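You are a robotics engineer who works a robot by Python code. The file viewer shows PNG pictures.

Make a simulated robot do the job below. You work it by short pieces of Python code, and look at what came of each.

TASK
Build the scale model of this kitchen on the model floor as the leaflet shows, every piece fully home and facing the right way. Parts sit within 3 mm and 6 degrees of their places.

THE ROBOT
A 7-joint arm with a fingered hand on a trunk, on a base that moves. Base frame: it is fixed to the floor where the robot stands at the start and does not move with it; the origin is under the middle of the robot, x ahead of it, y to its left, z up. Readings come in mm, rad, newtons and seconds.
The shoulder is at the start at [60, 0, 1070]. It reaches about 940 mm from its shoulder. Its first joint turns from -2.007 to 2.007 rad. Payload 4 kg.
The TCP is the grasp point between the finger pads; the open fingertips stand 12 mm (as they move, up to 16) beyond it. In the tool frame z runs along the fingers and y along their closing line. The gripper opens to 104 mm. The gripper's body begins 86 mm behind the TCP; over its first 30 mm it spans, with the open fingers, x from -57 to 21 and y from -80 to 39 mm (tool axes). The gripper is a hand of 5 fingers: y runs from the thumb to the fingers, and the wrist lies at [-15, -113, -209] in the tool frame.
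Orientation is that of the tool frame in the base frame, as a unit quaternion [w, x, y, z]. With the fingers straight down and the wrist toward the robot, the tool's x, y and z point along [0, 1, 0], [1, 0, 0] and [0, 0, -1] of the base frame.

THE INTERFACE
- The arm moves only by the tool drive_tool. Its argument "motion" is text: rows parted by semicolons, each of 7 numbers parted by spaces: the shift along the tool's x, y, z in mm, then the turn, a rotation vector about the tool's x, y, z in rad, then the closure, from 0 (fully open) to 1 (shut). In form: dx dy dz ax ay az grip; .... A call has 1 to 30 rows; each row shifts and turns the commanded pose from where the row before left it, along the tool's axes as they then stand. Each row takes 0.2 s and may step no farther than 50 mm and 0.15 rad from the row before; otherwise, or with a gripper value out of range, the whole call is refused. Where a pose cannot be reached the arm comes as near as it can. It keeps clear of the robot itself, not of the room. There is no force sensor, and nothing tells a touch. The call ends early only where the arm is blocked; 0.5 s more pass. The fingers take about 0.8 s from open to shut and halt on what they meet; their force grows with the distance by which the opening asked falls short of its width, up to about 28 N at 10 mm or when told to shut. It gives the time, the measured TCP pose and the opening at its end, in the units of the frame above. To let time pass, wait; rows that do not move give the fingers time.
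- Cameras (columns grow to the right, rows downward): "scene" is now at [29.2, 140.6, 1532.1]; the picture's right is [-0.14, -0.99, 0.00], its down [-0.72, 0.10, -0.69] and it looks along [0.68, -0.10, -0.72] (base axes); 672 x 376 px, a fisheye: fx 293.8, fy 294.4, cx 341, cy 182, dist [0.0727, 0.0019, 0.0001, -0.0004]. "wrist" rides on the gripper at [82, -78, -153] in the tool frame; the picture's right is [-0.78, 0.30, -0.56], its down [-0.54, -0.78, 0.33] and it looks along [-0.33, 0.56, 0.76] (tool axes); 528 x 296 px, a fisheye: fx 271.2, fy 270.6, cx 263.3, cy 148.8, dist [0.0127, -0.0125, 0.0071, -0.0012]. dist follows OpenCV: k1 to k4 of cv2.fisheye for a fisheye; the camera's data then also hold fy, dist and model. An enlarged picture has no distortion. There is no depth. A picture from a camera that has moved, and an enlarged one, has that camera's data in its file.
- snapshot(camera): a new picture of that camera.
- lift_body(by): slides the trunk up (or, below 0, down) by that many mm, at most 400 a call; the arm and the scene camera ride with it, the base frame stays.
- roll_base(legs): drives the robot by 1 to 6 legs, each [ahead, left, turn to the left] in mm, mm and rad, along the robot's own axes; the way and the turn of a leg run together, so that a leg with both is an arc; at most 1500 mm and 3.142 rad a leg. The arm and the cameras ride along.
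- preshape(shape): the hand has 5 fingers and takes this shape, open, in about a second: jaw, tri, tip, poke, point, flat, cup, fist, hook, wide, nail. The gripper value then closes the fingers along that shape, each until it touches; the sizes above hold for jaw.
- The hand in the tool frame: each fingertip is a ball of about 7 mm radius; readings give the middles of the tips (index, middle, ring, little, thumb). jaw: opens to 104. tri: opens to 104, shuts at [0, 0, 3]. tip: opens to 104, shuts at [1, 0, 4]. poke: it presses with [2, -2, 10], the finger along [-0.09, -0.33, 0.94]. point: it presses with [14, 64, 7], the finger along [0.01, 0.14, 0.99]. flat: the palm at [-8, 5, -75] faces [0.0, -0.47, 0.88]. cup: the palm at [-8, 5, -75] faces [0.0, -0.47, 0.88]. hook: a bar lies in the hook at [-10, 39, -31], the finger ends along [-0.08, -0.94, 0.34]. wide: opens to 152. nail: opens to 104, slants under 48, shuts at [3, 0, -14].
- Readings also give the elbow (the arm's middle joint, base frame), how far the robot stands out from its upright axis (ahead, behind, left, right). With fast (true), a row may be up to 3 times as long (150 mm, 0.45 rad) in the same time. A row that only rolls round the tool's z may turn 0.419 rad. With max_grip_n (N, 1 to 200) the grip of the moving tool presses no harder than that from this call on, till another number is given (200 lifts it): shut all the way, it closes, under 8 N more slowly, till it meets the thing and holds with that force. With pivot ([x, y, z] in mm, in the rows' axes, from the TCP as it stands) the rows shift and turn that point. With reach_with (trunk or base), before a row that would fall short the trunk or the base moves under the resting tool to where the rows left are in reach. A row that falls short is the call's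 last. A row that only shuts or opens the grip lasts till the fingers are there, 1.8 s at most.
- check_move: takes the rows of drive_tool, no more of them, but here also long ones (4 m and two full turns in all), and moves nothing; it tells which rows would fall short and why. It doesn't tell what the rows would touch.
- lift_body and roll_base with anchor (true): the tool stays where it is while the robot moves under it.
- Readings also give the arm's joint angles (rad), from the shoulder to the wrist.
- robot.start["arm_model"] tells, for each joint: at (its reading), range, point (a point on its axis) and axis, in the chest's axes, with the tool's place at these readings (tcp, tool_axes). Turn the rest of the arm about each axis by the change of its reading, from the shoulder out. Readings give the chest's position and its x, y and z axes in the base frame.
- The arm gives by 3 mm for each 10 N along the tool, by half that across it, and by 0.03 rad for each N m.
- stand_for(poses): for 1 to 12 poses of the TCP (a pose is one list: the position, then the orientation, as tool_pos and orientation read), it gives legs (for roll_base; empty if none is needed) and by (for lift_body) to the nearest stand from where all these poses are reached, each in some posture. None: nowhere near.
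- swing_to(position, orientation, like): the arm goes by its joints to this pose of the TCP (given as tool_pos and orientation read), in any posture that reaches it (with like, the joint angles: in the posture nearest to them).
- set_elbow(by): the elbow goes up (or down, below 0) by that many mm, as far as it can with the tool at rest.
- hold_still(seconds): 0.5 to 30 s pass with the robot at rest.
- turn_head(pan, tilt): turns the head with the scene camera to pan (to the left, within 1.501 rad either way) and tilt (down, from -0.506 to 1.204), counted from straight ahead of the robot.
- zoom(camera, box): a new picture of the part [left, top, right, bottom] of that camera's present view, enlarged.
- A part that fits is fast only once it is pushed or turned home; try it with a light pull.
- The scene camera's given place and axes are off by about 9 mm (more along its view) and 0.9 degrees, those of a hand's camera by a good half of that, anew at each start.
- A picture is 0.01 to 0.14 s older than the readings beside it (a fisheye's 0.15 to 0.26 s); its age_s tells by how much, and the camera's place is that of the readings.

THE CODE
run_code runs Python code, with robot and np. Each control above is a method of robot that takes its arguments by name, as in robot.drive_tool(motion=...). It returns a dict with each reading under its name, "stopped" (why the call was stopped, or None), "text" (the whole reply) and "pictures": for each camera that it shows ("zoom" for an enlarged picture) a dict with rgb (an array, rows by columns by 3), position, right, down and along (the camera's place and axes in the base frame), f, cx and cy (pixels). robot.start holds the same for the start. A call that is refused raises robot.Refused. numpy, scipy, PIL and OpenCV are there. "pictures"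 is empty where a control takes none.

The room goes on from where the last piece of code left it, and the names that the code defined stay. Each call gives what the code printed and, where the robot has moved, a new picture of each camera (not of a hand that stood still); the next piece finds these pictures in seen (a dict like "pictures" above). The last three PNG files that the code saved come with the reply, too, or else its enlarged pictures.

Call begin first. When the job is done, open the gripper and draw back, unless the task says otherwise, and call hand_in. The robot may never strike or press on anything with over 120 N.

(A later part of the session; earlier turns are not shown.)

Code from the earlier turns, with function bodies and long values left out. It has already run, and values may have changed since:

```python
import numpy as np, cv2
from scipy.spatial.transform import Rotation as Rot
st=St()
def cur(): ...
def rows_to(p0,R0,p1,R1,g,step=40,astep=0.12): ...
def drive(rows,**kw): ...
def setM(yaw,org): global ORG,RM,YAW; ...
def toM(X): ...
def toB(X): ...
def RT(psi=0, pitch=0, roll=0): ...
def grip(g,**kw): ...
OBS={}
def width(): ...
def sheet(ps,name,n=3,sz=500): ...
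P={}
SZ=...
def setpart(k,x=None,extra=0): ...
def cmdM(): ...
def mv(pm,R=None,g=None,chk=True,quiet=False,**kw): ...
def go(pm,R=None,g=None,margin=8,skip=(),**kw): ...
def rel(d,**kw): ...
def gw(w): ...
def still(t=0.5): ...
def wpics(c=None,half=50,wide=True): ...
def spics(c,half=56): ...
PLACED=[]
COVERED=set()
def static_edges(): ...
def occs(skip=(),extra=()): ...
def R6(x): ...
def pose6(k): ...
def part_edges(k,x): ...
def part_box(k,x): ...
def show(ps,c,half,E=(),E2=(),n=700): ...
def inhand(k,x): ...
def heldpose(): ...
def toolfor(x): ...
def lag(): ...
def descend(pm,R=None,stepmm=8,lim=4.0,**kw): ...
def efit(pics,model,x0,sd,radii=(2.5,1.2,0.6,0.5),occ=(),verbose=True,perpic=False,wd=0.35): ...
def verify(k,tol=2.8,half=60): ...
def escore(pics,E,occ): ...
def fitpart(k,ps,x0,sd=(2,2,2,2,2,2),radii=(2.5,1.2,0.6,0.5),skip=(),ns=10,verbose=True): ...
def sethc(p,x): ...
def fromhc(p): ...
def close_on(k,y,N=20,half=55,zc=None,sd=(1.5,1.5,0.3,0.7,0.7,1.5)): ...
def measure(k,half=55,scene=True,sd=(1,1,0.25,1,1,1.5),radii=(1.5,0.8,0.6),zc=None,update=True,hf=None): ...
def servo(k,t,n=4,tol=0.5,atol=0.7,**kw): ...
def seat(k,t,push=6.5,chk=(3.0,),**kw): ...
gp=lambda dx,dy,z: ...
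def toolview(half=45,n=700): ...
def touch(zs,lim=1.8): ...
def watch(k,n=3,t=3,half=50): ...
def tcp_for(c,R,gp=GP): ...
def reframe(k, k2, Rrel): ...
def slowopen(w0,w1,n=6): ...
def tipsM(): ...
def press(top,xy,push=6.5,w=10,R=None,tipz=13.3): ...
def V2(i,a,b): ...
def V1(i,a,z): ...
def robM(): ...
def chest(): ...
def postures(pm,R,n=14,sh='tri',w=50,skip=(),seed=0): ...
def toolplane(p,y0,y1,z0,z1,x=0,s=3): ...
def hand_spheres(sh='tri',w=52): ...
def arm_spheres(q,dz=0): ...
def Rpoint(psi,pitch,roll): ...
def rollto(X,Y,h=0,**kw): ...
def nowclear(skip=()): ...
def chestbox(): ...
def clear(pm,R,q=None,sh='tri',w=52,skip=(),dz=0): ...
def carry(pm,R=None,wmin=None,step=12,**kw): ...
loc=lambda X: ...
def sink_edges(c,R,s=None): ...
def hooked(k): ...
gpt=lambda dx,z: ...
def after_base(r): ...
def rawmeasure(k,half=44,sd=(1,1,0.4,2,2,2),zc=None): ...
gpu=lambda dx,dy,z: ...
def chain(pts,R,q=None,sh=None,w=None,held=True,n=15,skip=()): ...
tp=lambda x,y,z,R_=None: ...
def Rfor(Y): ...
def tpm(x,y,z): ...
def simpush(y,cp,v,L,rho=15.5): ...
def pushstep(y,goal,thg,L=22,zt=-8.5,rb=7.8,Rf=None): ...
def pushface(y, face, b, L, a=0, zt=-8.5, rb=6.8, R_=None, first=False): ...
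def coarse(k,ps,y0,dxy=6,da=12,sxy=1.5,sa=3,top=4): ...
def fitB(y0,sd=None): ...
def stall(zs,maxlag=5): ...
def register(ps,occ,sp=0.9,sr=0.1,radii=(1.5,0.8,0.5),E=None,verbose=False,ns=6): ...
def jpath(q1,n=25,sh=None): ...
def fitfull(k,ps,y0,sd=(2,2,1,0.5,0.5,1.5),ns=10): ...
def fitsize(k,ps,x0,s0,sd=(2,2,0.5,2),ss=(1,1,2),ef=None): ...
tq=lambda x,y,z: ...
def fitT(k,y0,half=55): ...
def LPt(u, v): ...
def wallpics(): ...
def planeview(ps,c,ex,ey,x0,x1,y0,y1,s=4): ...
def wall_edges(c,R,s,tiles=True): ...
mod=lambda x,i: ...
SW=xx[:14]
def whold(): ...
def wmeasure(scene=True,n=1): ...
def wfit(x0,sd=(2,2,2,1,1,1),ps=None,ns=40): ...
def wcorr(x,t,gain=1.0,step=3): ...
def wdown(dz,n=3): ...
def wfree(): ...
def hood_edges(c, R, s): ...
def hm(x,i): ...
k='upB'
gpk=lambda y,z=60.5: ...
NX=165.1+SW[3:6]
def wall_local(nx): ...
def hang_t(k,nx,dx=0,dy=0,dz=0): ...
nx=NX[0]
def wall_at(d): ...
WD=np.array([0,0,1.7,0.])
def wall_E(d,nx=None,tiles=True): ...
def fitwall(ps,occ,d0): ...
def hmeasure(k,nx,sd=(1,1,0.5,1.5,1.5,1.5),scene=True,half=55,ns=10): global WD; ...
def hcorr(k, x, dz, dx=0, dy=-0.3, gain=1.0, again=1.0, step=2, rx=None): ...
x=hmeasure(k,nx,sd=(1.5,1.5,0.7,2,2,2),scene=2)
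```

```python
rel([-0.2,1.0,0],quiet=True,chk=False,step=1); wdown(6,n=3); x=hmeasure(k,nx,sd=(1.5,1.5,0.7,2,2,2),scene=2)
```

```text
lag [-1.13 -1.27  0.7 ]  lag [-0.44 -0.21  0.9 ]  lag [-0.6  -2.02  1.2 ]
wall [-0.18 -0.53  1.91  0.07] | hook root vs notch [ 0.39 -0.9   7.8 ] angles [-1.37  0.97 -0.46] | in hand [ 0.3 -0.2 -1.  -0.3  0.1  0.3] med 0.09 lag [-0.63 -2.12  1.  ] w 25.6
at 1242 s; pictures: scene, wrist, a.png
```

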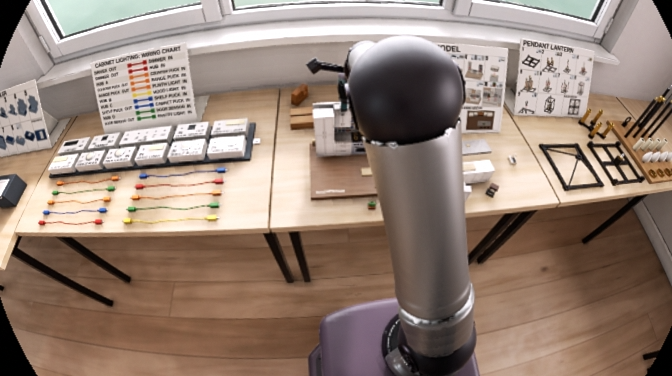

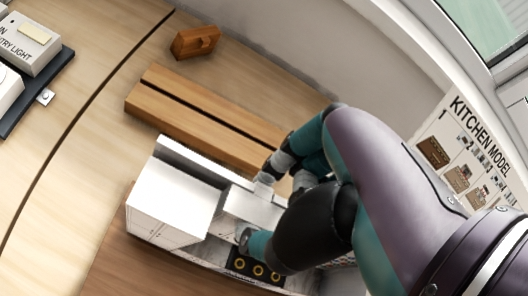

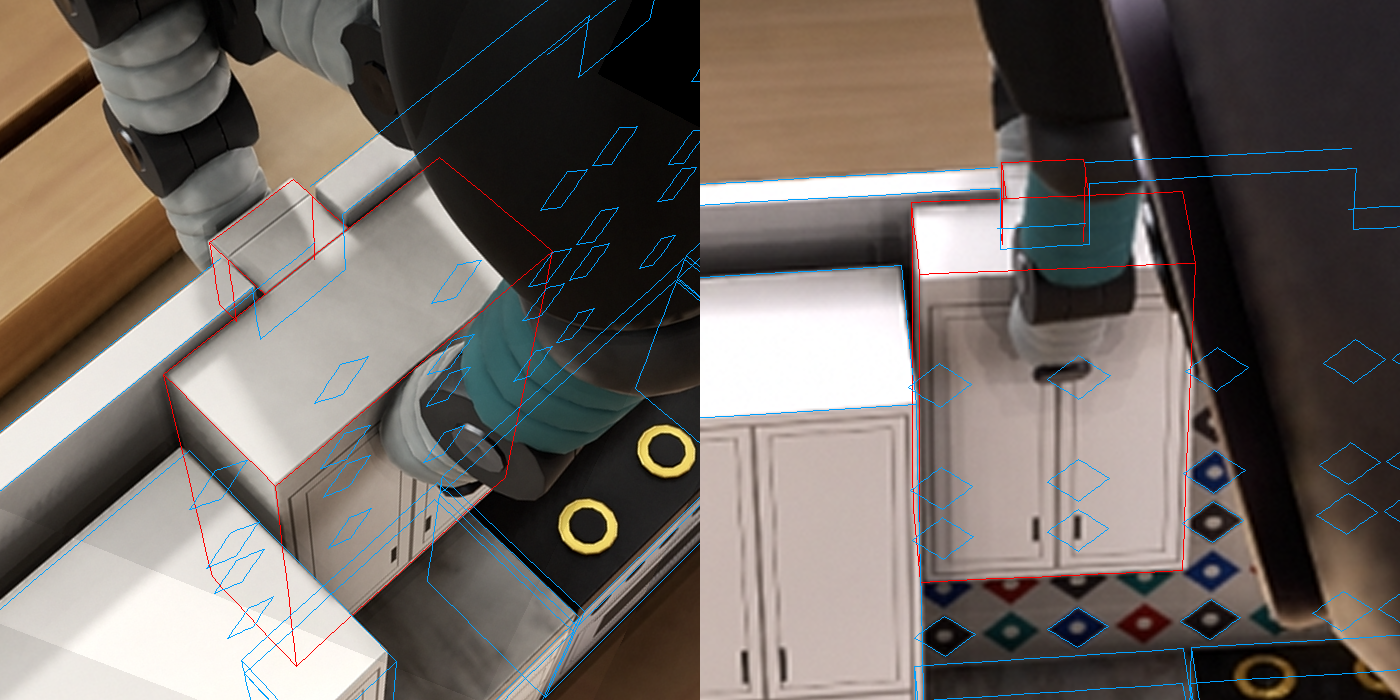

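```python
wdown(2,n=1); rel([0,-4.0,0],quiet=True,chk=False,step=1); z0=toM(cur()[0])[2]
for i in range(8):
    rel([0,0,-1.5],quiet=True,chk=False,step=1.5); l=lag(); print('down %.1f lag %.1f'%(toM(cur()[0])[2]-z0,l[2]),end=' | ')
    if l[2]>4.0: break
print(); rel([0,0,l[2]-1],quiet=True,chk=False,step=2); still(); WD[2]=0.4; x=hmeasure(k,nx,sd=(1.5,1.5,1.5,2,2,2),scene=2); print(x,hmeasure.hp)
```

```text
lag [-0.58 -1.93  2.4 ]
down -1.6 lag 1.0 | down -2.6 lag 1.5 | down -4.8 lag 0.8 | down -4.5 lag 2.6 | down -4.7 lag 3.9 | down -6.7 lag 3.4 | down -7.1 lag 4.5 | 
wall [-0.34  0.47  0.28  0.1 ] | hook root vs notch [-0.21 -1.12  1.47] angles [-0.12  0.12 -1.45] | in hand [ 0.7  0.7  2.2  1.  -0.8 -1. ] med 0.06 lag [0.18 0.63 1.1 ] w 26.9
[ 98.79 173.01  90.    -0.12   0.12  -1.45] [ 99.19 183.05 157.98]
at 1249 s; pictures: scene, wrist, a.png
```

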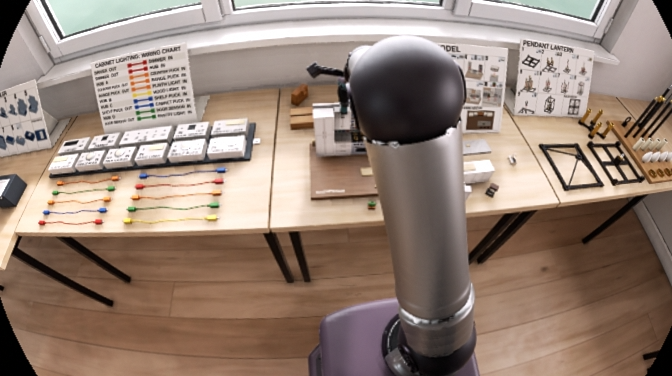

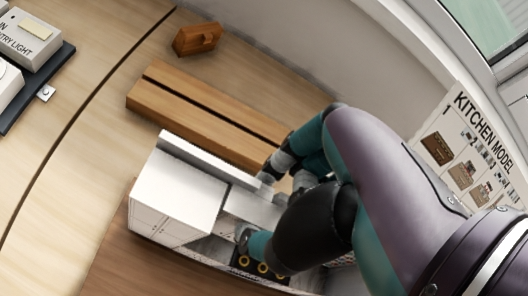

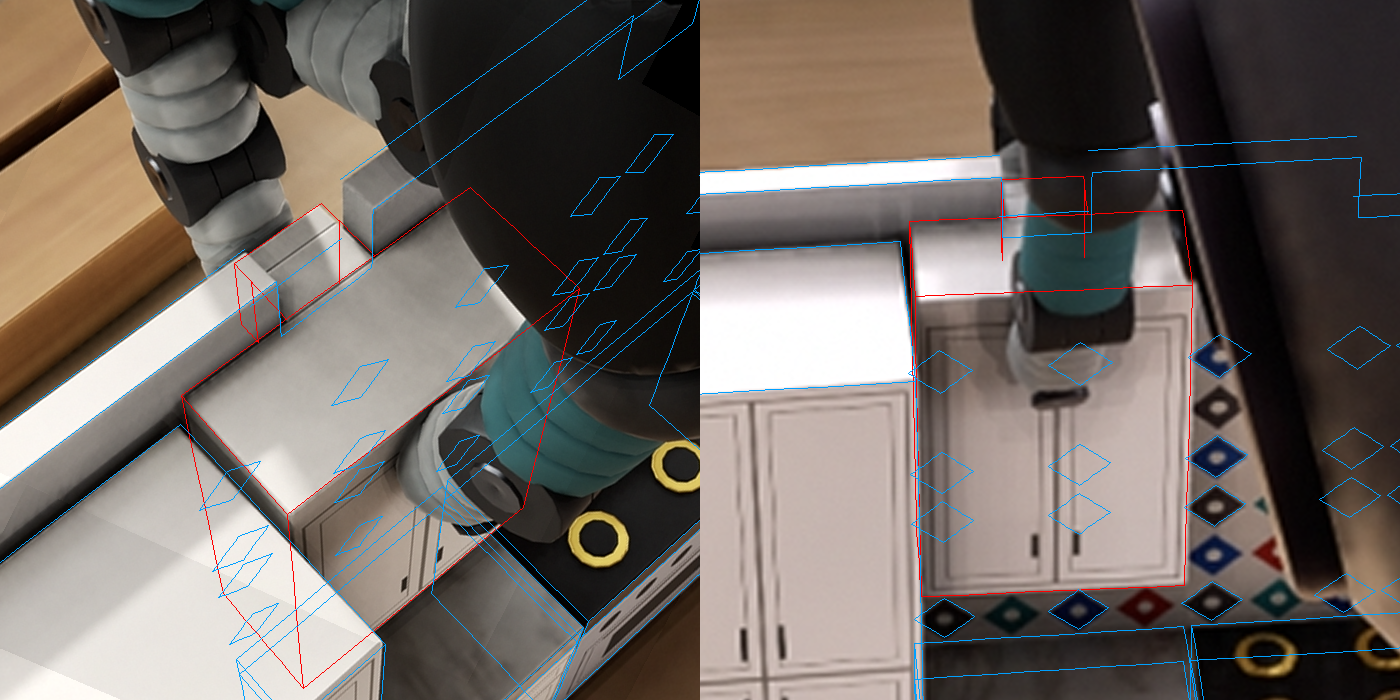

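```python
slowopen(22,46,n=7); xB=x.copy(); st.hold=None; setpart(k,np.r_[99.3,173.2,89,0,SZ[k]])
rel([0,0,45],step=8,quiet=True,chk=False); still()
def hinspect(k,x0,nx,scene=True):
    global WD
    hb=part_box(k,x0); occ=occs(skip=(k,),extra=[hb]); c=x0[:3]+[0,0,SZ[k][2]*0.7]; pw=register(wpics(np.array([c]),55),occ); pa=list(pw); ps=pw[-1:]
    if scene: psn=register(spics(np.array([nx,175,100]),56),occ,sp=3,sr=0.2,radii=(3,1.5,0.8)); pa+=psn; ps=ps+psn
    WD=fitwall(pa,occs(skip=('wall',k),extra=[hb]),WD); xw_=wall_at(WD); OBS['wall']=part_box('wall',xw_); npnt=xw_[:3]+R6(xw_)@[nx-165.1,-2.95,174.8-13+3.7]
    x=fitpart(k,ps,x0,(1,1,1.5,1,1,1),(1.5,0.8,0.6),ns=10); hp=x[:3]+R6(x)@[0,SZ[k][1]/2,SZ[k][2]]; print('wall',WD,'hook root',hp,'vs notch',hp-npnt)
    E=part_edges(k,x); cc=np.array([nx,178,140]); EL=wall_E(WD)+static_edges(); ims=[show(pw,cc,50,E,EL,700)]
    if scene: ims.append(show(psn,cc-[0,0,15],60,E,EL,700))
    sheet(ims,'a.png',2,700); hinspect.pw=pw; return x
xB=hinspect(k,xB,nx)
for psi in (90,-90):
    Rp=RT(psi,0,0); print(psi); chain([cmdM(),[nx,160,230],[nx,172.5,190],[nx,172.5,168]],[st.cmd[1],Rp,Rp,Rp],held=False,w=8)
```

```text
fit upB [ 98.57 173.44  88.68  -0.04   0.37  -0.78] n 215 med 0.08 score 3.10
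wall [-0.28 -0.93  0.49  0.04] hook root [ 99.14 183.38 156.68] vs notch [-0.14 -1.4   1.64]
90
[ 99.44 160.   230.  ] e 0.000 [(22.0, 'fing', 'wall'), (26.8, 'thumb', 'wall'), (30.1, 'fing', 'upB')] held None q [ 0.07  0.74  0.04  0.95  0.62  1.5  -1.66]
[ 99.44 172.5  190.  ] e 0.000 [(17.7, 'fing', 'wall'), (18.6, 'thumb', 'wall'), (21.8, 'fing', 'upB')] held None q [ 0.07  0.8   0.04  0.95  0.62  1.44 -1.7 ]
[ 99.44 172.5  168.  ] e 0.000 [(-0.2, 'fing', 'upB'), (0.8, 'thumb', 'upB'), (5.1, 'fing', 'wall')] held None q [ 0.07  0.82  0.05  0.99  0.62  1.4  -1.73]
-90
[ 99.44 160.   230.  ] e 0.000 [(21.9, 'fing', 'wall'), (26.9, 'thumb', 'wall'), (30.0, 'fing', 'upB')] held None q [-0.79  1.   -1.19  0.91  0.25  1.63  1.5 ]
[ 99.44 172.5  190.  ] e 0.000 [(17.7, 'fing', 'wall'), (18.6, 'thumb', 'wall'), (21.8, 'fing', 'upB')] held None q [-0.77  1.06 -1.16  0.92  0.28  1.57  1.53]
[ 99.44 172.5  168.  ] e 0.000 [(-0.2, 'fing', 'upB'), (0.8, 'thumb', 'upB'), (5.1, 'fing', 'wall')] held None q [-0.79  1.08 -1.15  0.96  0.29  1.53  1.55]
at 1254 s; pictures: scene, wrist, a.png
```

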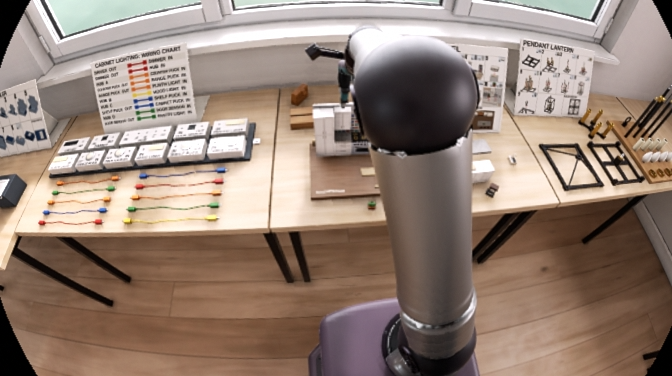

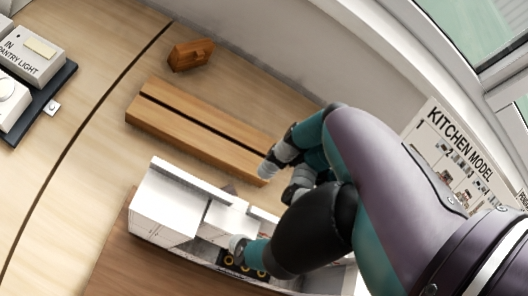

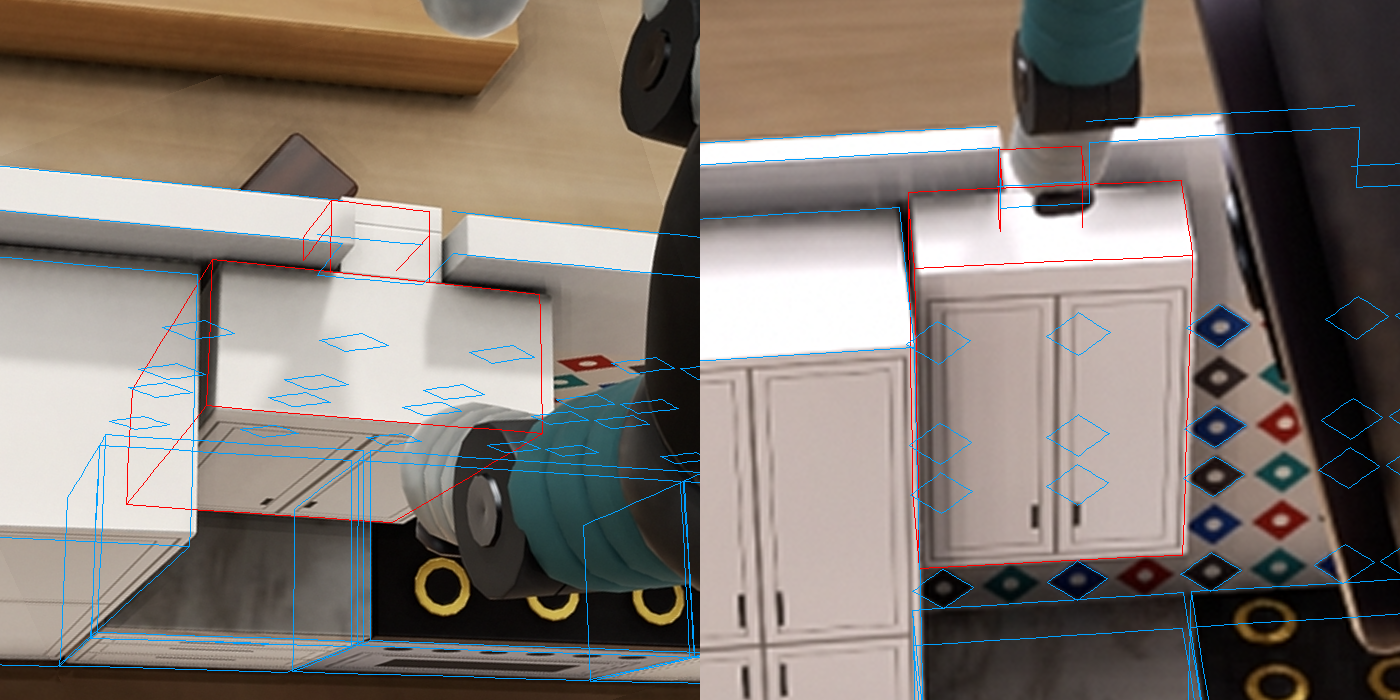

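```python
def probe2(xy,top,depths,R=None,tipz=13.3,maxlag=13):
    R=st.cmd[1] if R is None else R; out=[]
    mv(np.r_[xy,top+tipz+14],R,quiet=True,step=15); mv(np.r_[xy,top+tipz+5],quiet=True,step=4,chk=False); l0=lag()
    for d in depths:
        mv(np.r_[xy,top+tipz-d],quiet=True,step=1.5,chk=False); t=tipsM(); out.append((round(toM(cur()[0])[2]-tipz,1),round(lag()[2],1),round(t[[0,4],2].mean()-9.7,1)))
        if lag()[2]>maxlag: break
    print('free lag',l0,'(tcp top, lag, tip top)',np.array(out).tolist()); mv(np.r_[xy,top+tipz+14],quiet=True,step=5,chk=False); return np.array(out)
Rp=RT(90,0,0); go([nx,150,225],Rp,quiet=True); grip(gw(8),max_grip_n=28); still()
probe2([50,165],155,[0,1.5,3,4.5,6],Rp)
probe2([nx,171.5],155,[-2,-0.5,1,2.5,4,5.5,7,8.5,10],Rp)
rel([10,-10,20],quiet=True); still(); xB=hinspect(k,xB,nx)
```

```text
free lag [-1.4  -0.6   0.53] (tcp top, lag, tip top) [[155.8, 0.8, 155.6], [155.3, 1.8, 155.1], [155.8, 3.8, 155.6], [156.0, 5.5, 156.1], [155.8, 6.8, 155.8]]
!! time: 1276.8
tool_pos: [742.9, 79.7, 906.8]
orientation: [0.001, -0.128, 0.992, 0.001]
gripper_width: 6.4
shape: tip
fingertips: [[0.5, 10.0, 3.6], [-8.4, -3.9, -46.1], [-25.2, -7.6, -55.3], [-35.8, -7.5, -62.1], [-0.6, -13.0, 3.1]]
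joint angles: [0.082, 0.808, 0.065, 0.997, 0.613, 1.391, -1.728]
elbow: [453.6, -108.8, 1199.0]
joints allow a turn about the tool's z of: [3.665, -0.698]
trunk travel left (down, up): [-535.0, 455.0]
robot x, y, heading: [150.4, -169.9, 0.268]
stands out: [702.0, 276.0, 276.0, 276.0]
chest position: [148.8, -169.0, 955.4]
chest axes: [[0.9644, 0.2645, 0.0], [-0.2645, 0.9644, -0.0002], [-0.0001, 0.0002, 1.0]]
head pan, tilt: [-0.098, 0.948]
Traceback (most recent call last):
  File "code218", line 11, in <module>
    probe2([nx,171.5],155,[-2,-0.5,1,2.5,4,5.5,7,8.5,10],Rp)
    ~~~~~~^^^^^^^^^^^^^^^^^^^^^^^^^^^^^^^^^^^^^^^^^^^^^^^^^^
  File "code218", line 6, in probe2
    mv(np.r_[xy,top+tipz-d],quiet=True,step=1.5,chk=False); t=tipsM(); out.append((round(toM(cur()[0])[2]-tipz,1),round(lag()[2],1),round(t[[0,4],2].mean()-9.7,1)))
    ~~^^^^^^^^^^^^^^^^^^^^^^^^^^^^^^^^^^^^^^^^^^^^^^^^^^^^
RuntimeError: move did not arrive
at 1277 s; pictures: scene, wrist
```

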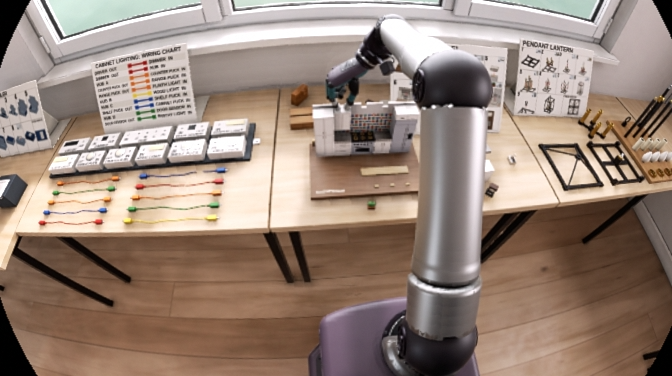

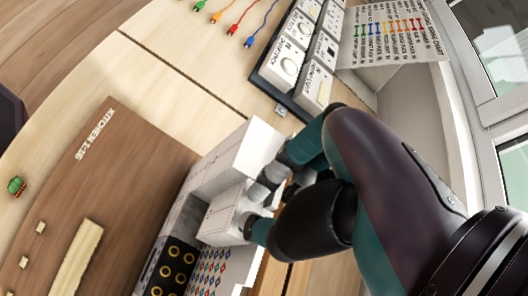

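```python
st.cmd=(toB([nx,171.5,158.3]),Rp); print(lag())
drive(rows_to(*st.cmd,toB([nx,171.5,184]),Rp,st.grip,5,0.1)); st.cmd=(toB([nx,171.5,184]),Rp); print(lag())
rel([10,-15,20],quiet=True); grip(gw(60)); still(); print(lag()); xB=hinspect(k,xB,nx)
```

```text
[ 0.29 -2.05 12.03]
[-0.19 -1.92 -0.07]
[-0.42 -0.94  0.23]
fit upB [ 98.75 173.31  88.47   1.19   0.14   0.12] n 442 med 0.09 score 3.34
wall [-0.17  0.84 -0.18  0.01] hook root [ 98.89 181.79 156.66] vs notch [-0.39 -1.03 -0.08]
at 1281 s; pictures: scene, wrist, a.png
```

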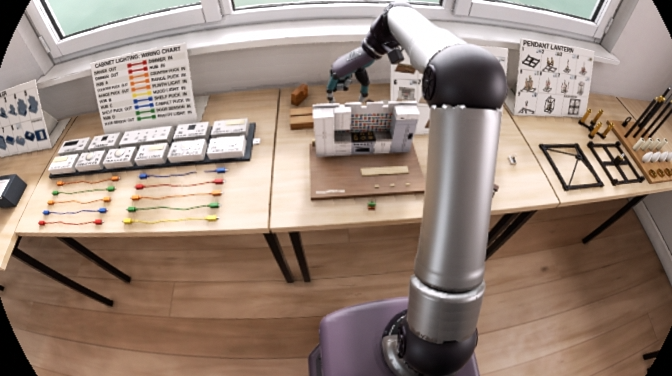

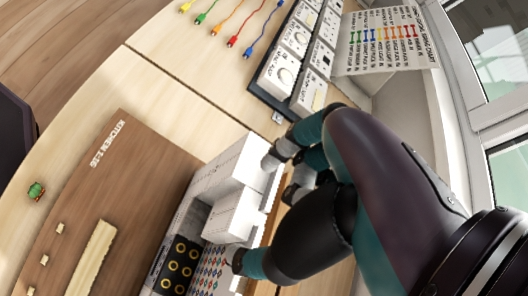

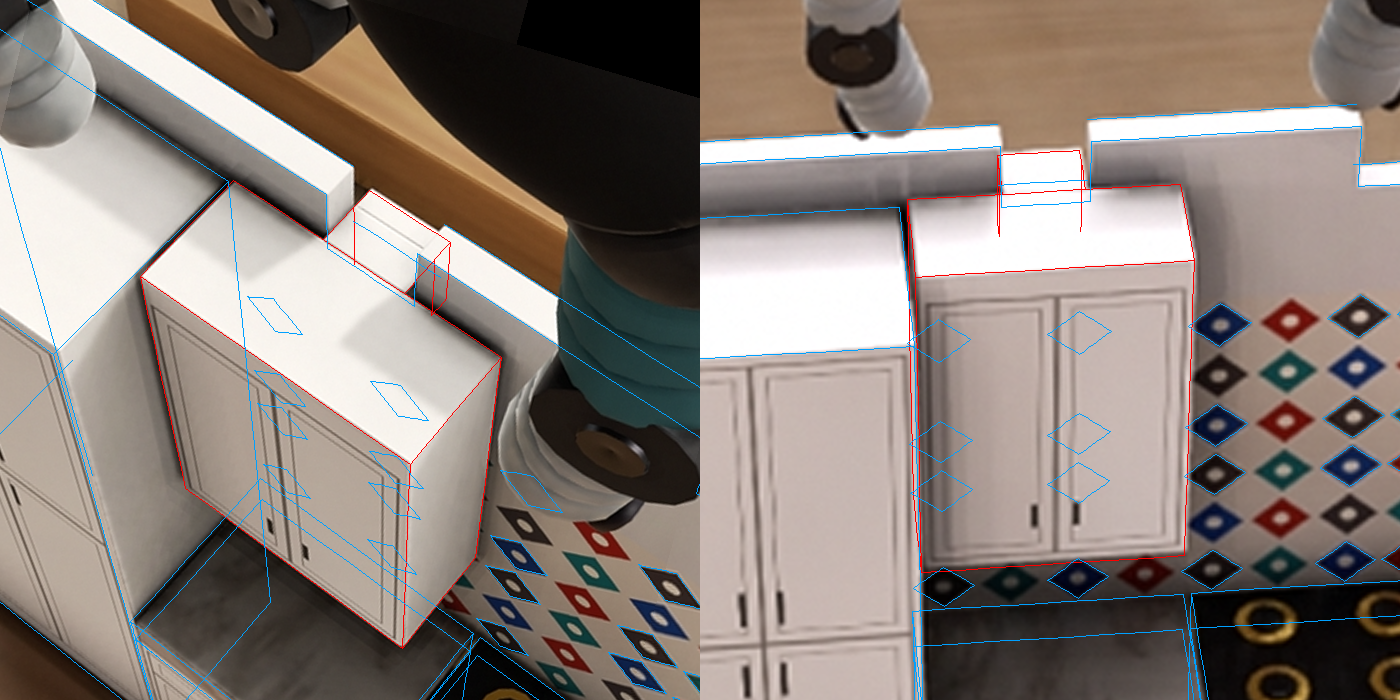

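```python
setpart(k,np.r_[99.0,173.2,88.4,0,SZ[k]]); PLACED.append(k); COVERED.add(k)
go([200,120,230],RT(30),quiet=True); go([250,100,230],RT(0),quiet=True)
rollto(300,-590,0.5); print(np.array(st.r['joint angles']))
k='upA'; hooked(k); SZ[k]=SZ['upB']; setpart(k,np.r_[P[k][:4],SZ[k]]); u=P[k]; Rk=RT(u[3],0,0); pg=gpk(pose6(k)); grip(gw(46)); still()
chain([cmdM(),pg+[0,0,100],pg+[0,0,28],pg],[st.cmd[1],Rk,Rk,Rk],held=False)
go(pg+[0,0,100],Rk,quiet=True); go(pg+[0,0,28],Rk); y=verify(k,tol=6); verify.I.save('a.png'); print(tipsM()[[0,4]].mean(0), y[:3]+R6(y)@[0,5.15,60.5])
```

```text
base [ 295.8  -586.73    0.62] chest [ 298.07 -587.53  217.93] tcp [355.03 -21.79 230.53] w 59.0
[-0.11  0.21 -0.36  1.72  0.34  0.61 -0.42]
[413.67 -29.33 146.2 ] e 0.000 [(87.2, 'thumb', 'upA'), (88.5, 'fing', 'upA'), (98.7, 'fing', 'island')] held None q [-0.04  0.34 -0.38  1.85  0.44  0.36 -0.41]
[413.67 -29.33  74.2 ] e 0.000 [(18.9, 'thumb', 'upA'), (25.3, 'fing', 'upA'), (31.0, 'fing', 'island')] held None q [ 0.16  0.46 -0.14  1.91  0.57  0.16 -0.58]
[413.67 -29.33  46.2 ] e 0.000 [(8.0, 'thumb', 'upA'), (13.9, 'fing', 'island'), (18.3, 'fing', 'upA')] held None q [ 0.26  0.52 -0.03  1.92  0.59  0.07 -0.62]
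at [413.3 -30.8  74.5] err [-0.3 -1.5  0.3] rot [-0.1  0.2  0.1] w 46.5 q [ 0.15  0.46 -0.15  1.91  0.58  0.16 -0.58]
fit upA [412.31 -34.65 -18.75   0.     0.   -12.39] n 265 med 0.07 score 2.65
[414.81 -32.37  71.18] [413.41 -29.62  41.75]
at 1292 s; pictures: scene, wrist, a.png
```

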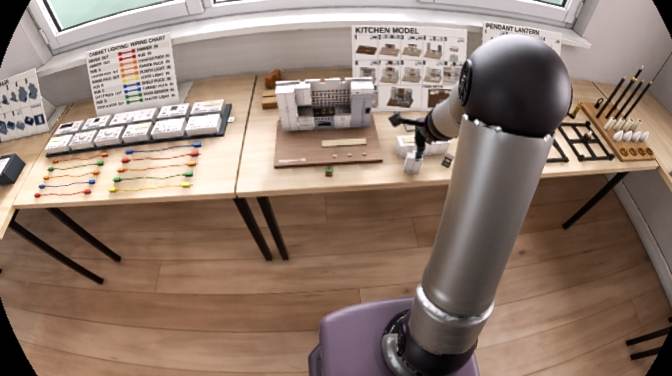

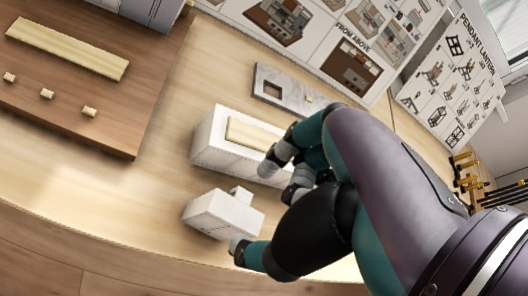

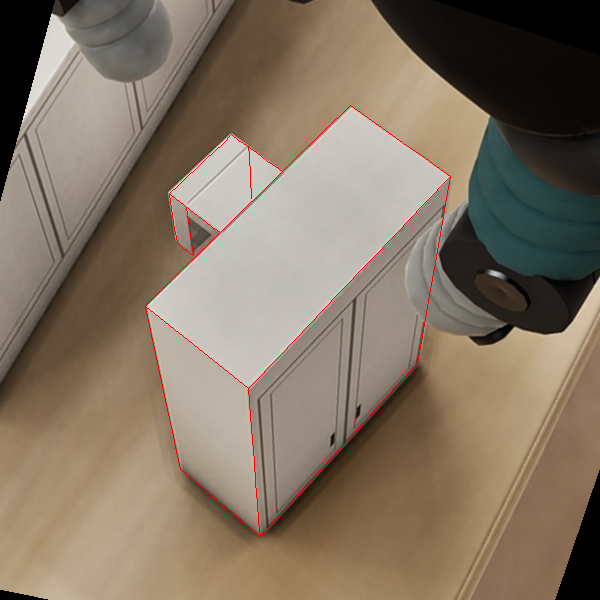

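```python
descend(pg+[-0.8,1.2,-0.7],Rk,stepmm=7); print(tipsM()[[0,4]].mean(0))
x=close_on(k,y,N=12,zc=45); I1=close_on.I
rel([0,0,10],step=3,quiet=True,chk=False); still(); x=rawmeasure(k,half=55,zc=45,sd=(1.5,1.5,0.4,2,2,2)); print(width()); inhand(k,x-np.r_[lag(),0,0,0])
nx=NX[2]; pa,Ra=toolfor(np.array([400,-20,100,0,0,-5.])); pa2,_=toolfor(np.array([215,90,125,0,0,0.])); pb,Rb=toolfor(hang_t(k,nx,-4,-35,40)); pc,_=toolfor(hang_t(k,nx,-1.5,-5,38))
chain([cmdM(),cmdM()+[0,0,90],pa,pa2,pb,pc],[Rk,Rk,Ra,Rb,Rb,Rb]); sheet([I1,rawmeasure.I],'a.png',2,600)
```

```text
down at [415.25 -28.61  45.53] lag [ 2.38 -0.48  0.03]
[415.35 -29.51  41.88]
w 27.3 [[0.4, 19.7, 3.7], [-7.9, -3.8, -57.5], [-25.6, -7.7, -64.2], [-35.3, -5.9, -68.6], [0.5, -19.1, 3.0]]
fit upA [412.44 -33.61 -18.66  -0.5   -0.63 -11.88] n 222 med 0.06 score 2.63
fit upA [414.1  -34.18  -8.61  -0.9   -0.51 -12.67] n 211 med 0.07 score 2.76
27.1
[412.87 -28.13 145.5 ] e 0.000 [(32.0, 'fing', 'island'), (66.7, 'thumb', 'island'), (67.0, 'curl', 'island')] held (39.8, 'island') q [-0.03  0.34 -0.36  1.84  0.42  0.36 -0.39]
[399.65 -13.93 164.85] e 0.000 [(107.7, 'fing', 'island'), (122.0, 'thumb', 'island'), (144.0, 'curl', 'island')] held (61.7, 'island') q [ 0.07  0.33 -0.26  1.79  0.5   0.43 -0.57]
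[214.12  96.02 189.85] e 0.000 [(43.7, 'fing', 'top'), (57.4, 'fing', 'fridge'), (60.6, 'fing', 'wall')] held (46.8, 'fridge') q [-0.39  0.58 -0.41  1.37  0.27  0.58 -0.05]
[215.75 144.37 191.85] e 0.000 [(21.2, 'fing', 'wall'), (37.4, 'fing', 'top'), (42.9, 'thumb', 'top')] held (5.7, 'top') q [-0.32  0.71 -0.39  1.15  0.3   0.67 -0.05]
[218.25 174.37 189.85] e 0.000 [(13.6, 'fing', 'wall'), (28.3, 'thumb', 'wall'), (34.6, 'thumb', 'top')] held (3.2, 'top') q [-0.28  0.81 -0.38  0.99  0.31  0.73 -0.05]
at 1300 s; pictures: scene, wrist, a.png
```

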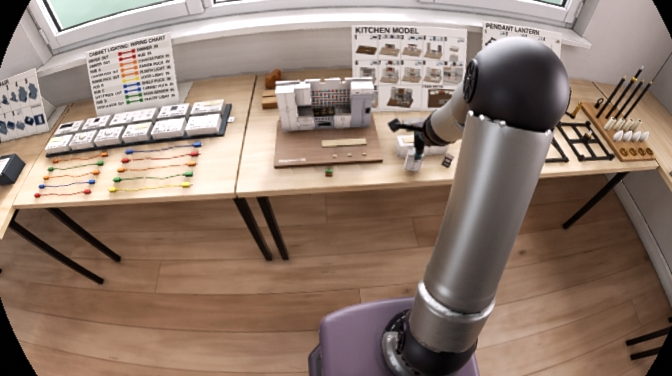

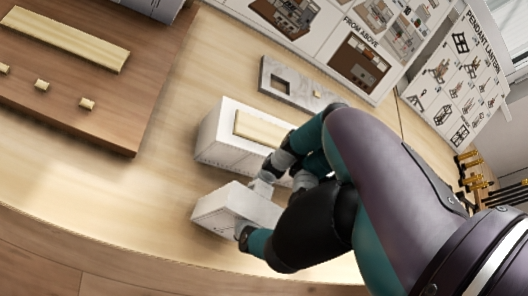

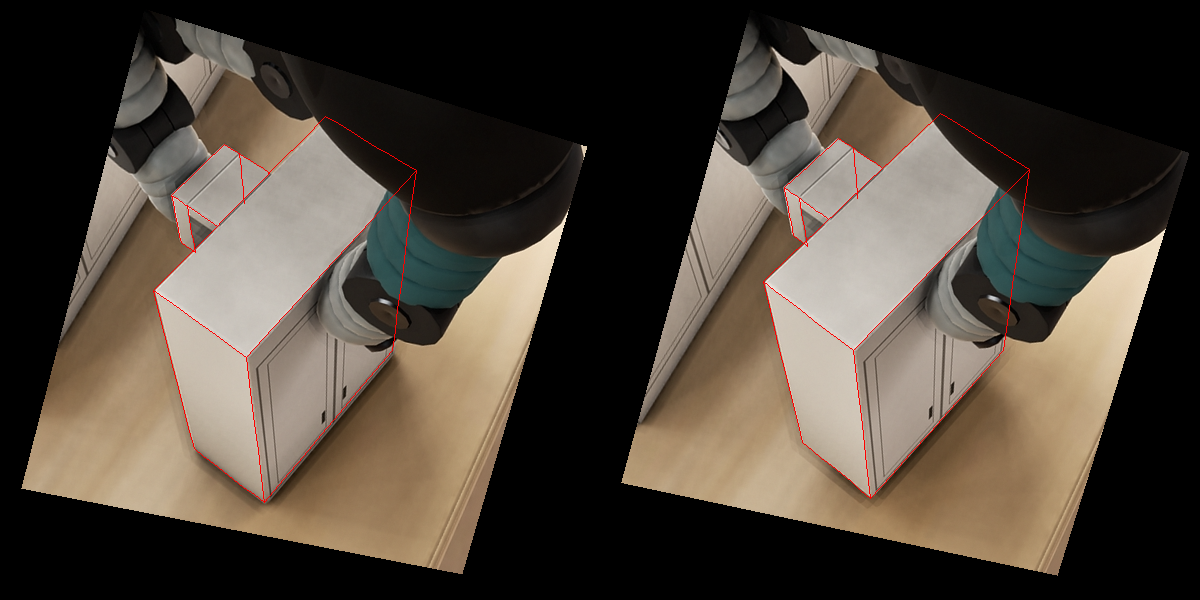

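```python
pb,Rb=toolfor(hang_t(k,nx,-7,-50,40))
for p,R_ in ((cmdM()+[0,0,90],Rk),(pa,Ra),(pa2,Rb),(pb,Rb)): carry(p,R_,step=14,quiet=True,margin=8)
still(); WD=np.array([-0.2,0.3,0,0]); x=hmeasure(k,nx,sd=(1.5,1.5,0.7,2,2,2),scene=2)
hcorr(k,x,38,dx=-2,dy=-45); hcorr(k,heldpose(),36,dx=-1,dy=-5,step=6); x=hmeasure(k,nx,sd=(1.5,1.5,0.7,2,2,2),scene=2)
```

```text
wall [-0.53  1.45 -0.5   0.05] | hook root vs notch [ -7.36 -48.89  39.78] angles [ 0.37  0.15 -0.06] | in hand [-0.2 -0.2  0.4 -0.1  0.   0. ] med 0.09 lag [-0.55 -0.21  0.58] w 27.1
wall [-0.64  0.98 -0.11  0.1 ] | hook root vs notch [ 0.1  -6.28 37.67] angles [ 0.76 -0.15 -0.7 ] | in hand [ 0.4  0.3 -0.   0.6 -0.2 -0.6] med 0.10 lag [1.58 0.29 0.67] w 26.5
at 1313 s; pictures: scene, wrist, a.png
```

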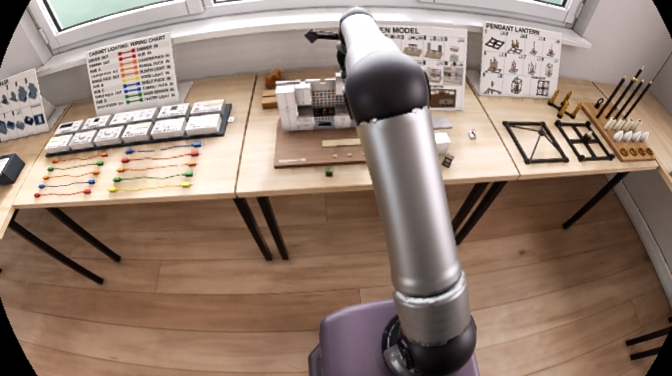

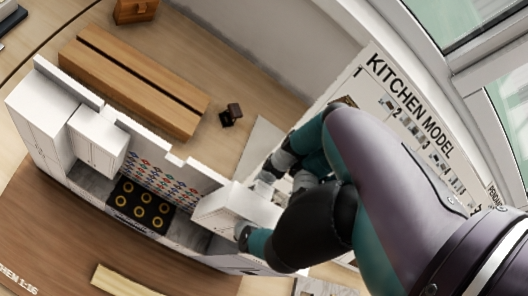

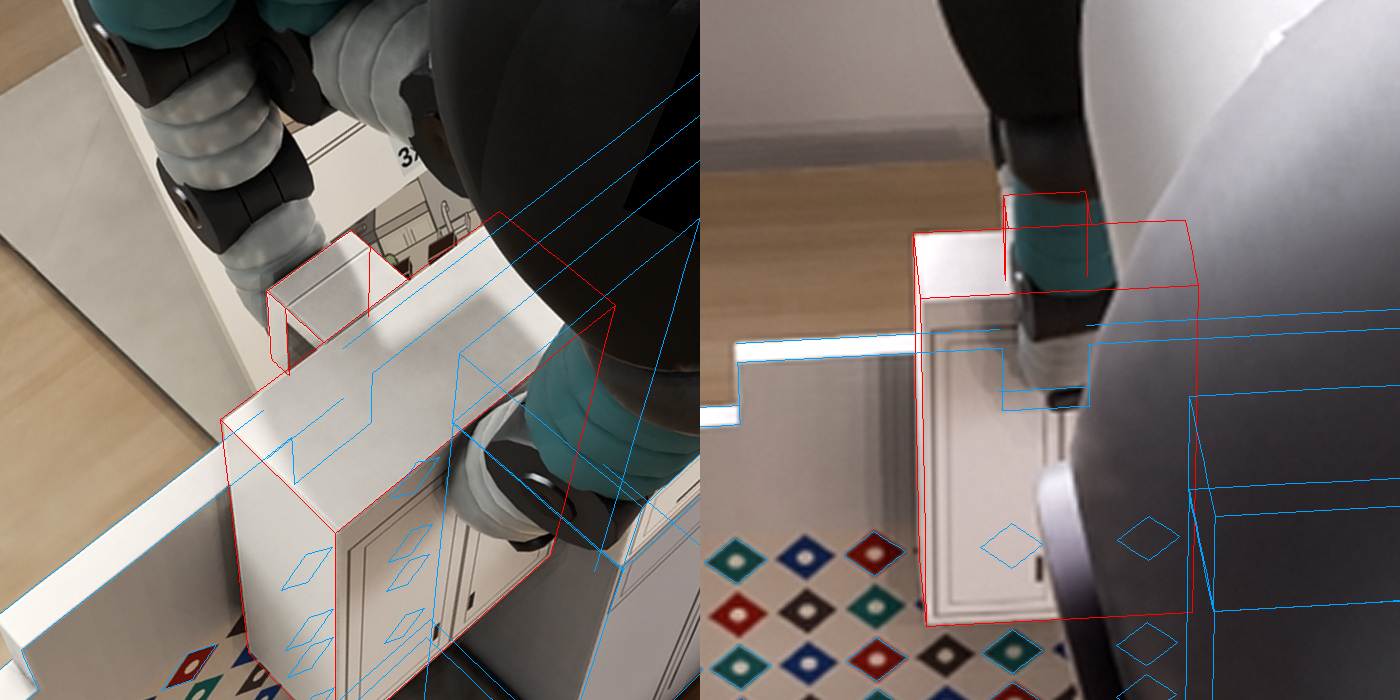

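```python
kwh=dict(sd=(1.5,1.5,0.7,2,2,2),scene=2)
hcorr(k,x,29,dx=0,dy=-0.6,rx=-0.6); x=hmeasure(k,nx,**kwh)
hcorr(k,x,15,dx=0,dy=-0.2,gain=0.8,again=0.6,rx=-0.5-WD[2]); x=hmeasure(k,nx,**kwh)
```

```text
wall [-0.63  1.02 -0.13  0.08] | hook root vs notch [-0.46 -0.66 28.72] angles [-0.42 -0.4  -0.13] | in hand [ 0.3 -0.  -0.1 -0.1 -0.2  0.1] med 0.10 lag [ 2.21 -0.7   2.15] w 26.5
wall [-0.59  1.98 -0.28  0.05] | hook root vs notch [ 0.69 -1.51 14.5 ] angles [-0.1  -0.16  3.7 ] | in hand [ 0.6 -0.3  1.   0.2 -0.4  3.3] med 0.14 lag [ 3.1  -0.24  0.68] w 26.2
at 1318 s; pictures: scene, wrist, a.png
```

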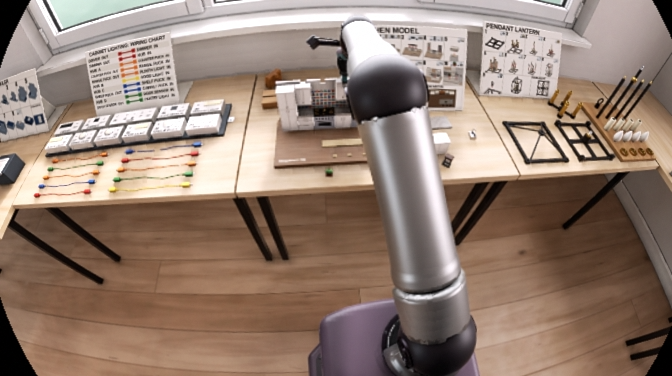

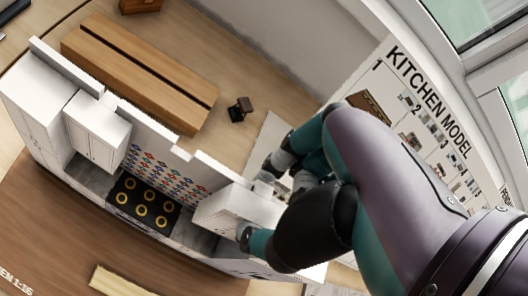

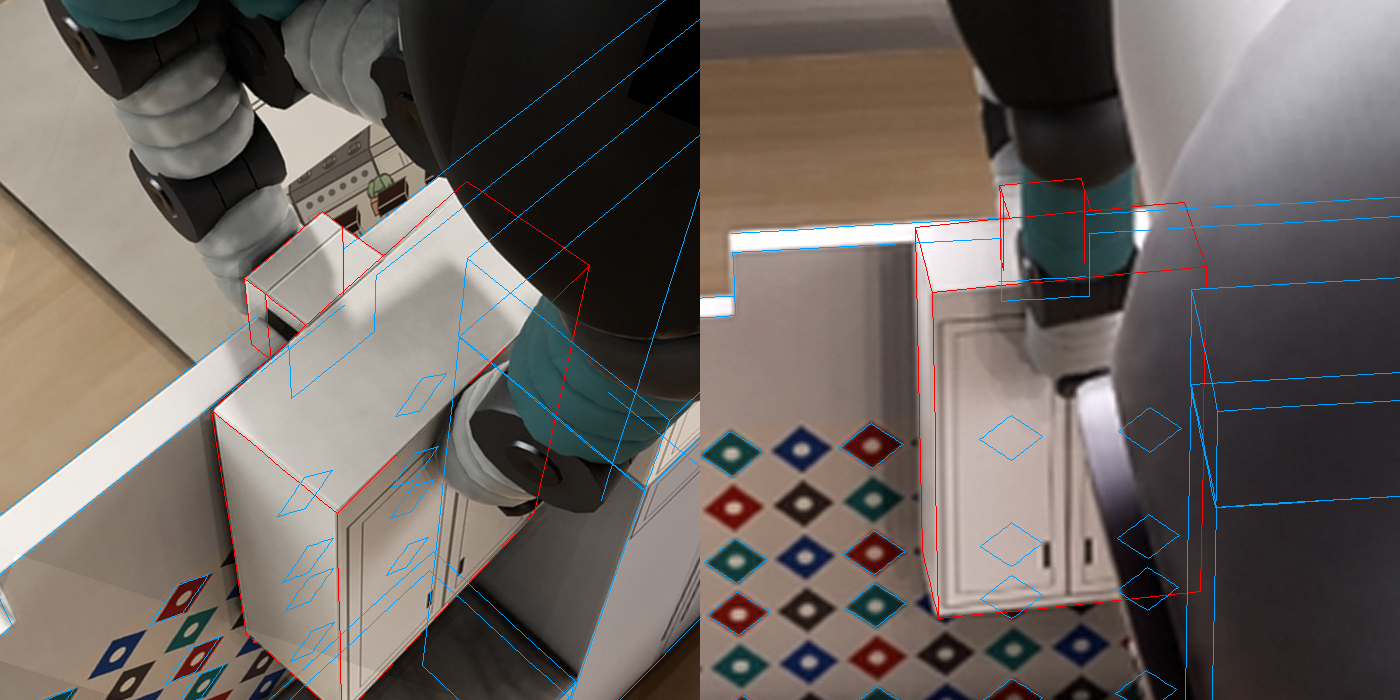

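```python
hcorr(k,x,14.5,dx=0,dy=-0.2,gain=1,again=0.8,rx=-0.3); x=hmeasure(k,nx,**kwh); print(st.r['fingertips'])
```

```text
wall [-0.41  1.24  0.22  0.07] | hook root vs notch [ 0.77 -0.76 15.45] angles [-0.17  0.1  -1.32] | in hand [-0.8  0.4 -1.2 -0.2  0.6 -2.1] med 0.06 lag [ 3.02 -0.52  1.48] w 26.3
[[0.4, 19.7, 3.7], [-7.8, -3.2, -58.8], [-24.9, -3.7, -64.6], [-36.7, -6.4, -71.0], [0.5, -20.7, 2.9]]
at 1320 s; pictures: scene, wrist, a.png
```

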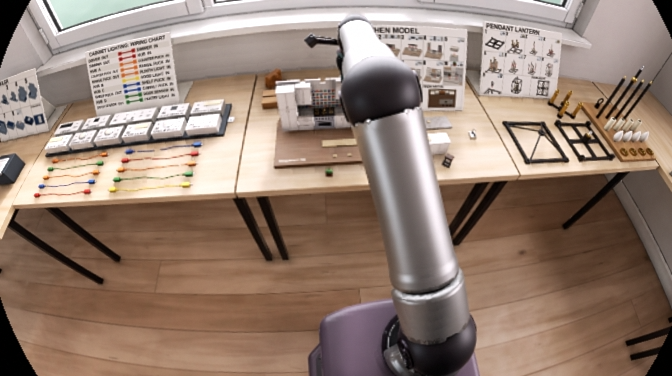

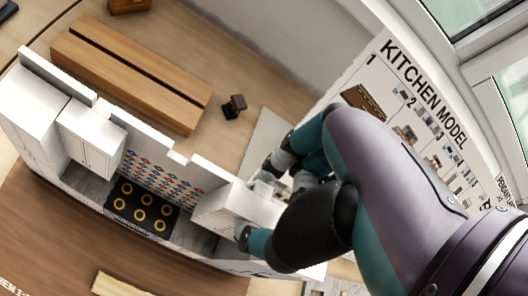

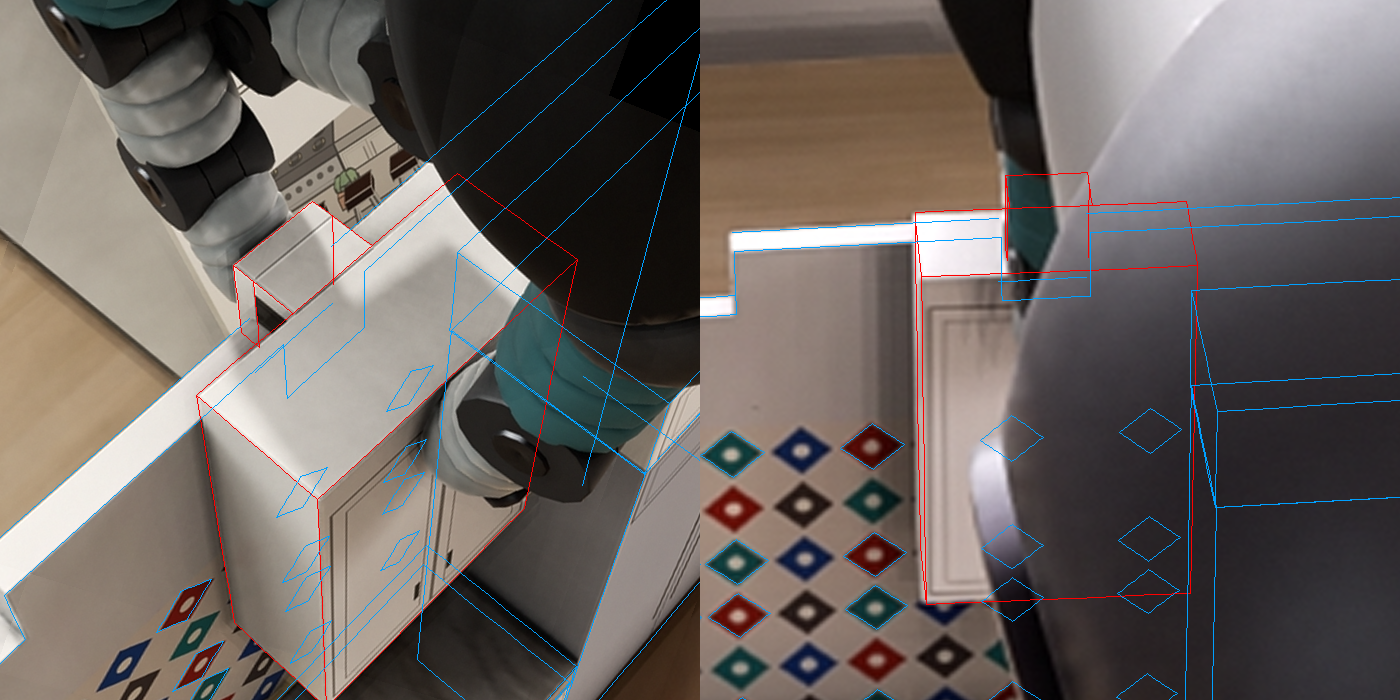

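```python
def hdown(dz,n,lim=2.2):
    l0=lag()[2]; z0=toM(cur()[0])[2]
    for i in range(n):
        rel([0,0,-dz/n],quiet=True,chk=False,step=1.5); l=lag(); print('down %.1f lag %s'%(toM(cur()[0])[2]-z0,l.round(1)),end=' | ')
        if l[2]>max(l0,0.8)+lim: print('STOP',end=''); break
    print(); still()
rel([-0.7,0.7,0],quiet=True,chk=False,step=1); hdown(8,4); x=hmeasure(k,nx,**kwh)
```

```text
down -1.4 lag [1.8 0.  2.7] | down -4.6 lag [2.  0.1 1.5] | down -5.5 lag [ 2.7 -1.3  2.6] | down -7.9 lag [ 2.8 -0.4  2.2] | 
wall [-0.33  1.1   0.29 -0.14] | hook root vs notch [ 0.42 -0.26  5.93] angles [-0.34  0.79 -1.39] | in hand [-0.2  0.2 -1.1 -0.1  0.6 -0.2] med 0.05 lag [ 2.81 -0.36  1.98] w 26.4
at 1324 s; pictures: scene, wrist, a.png
```

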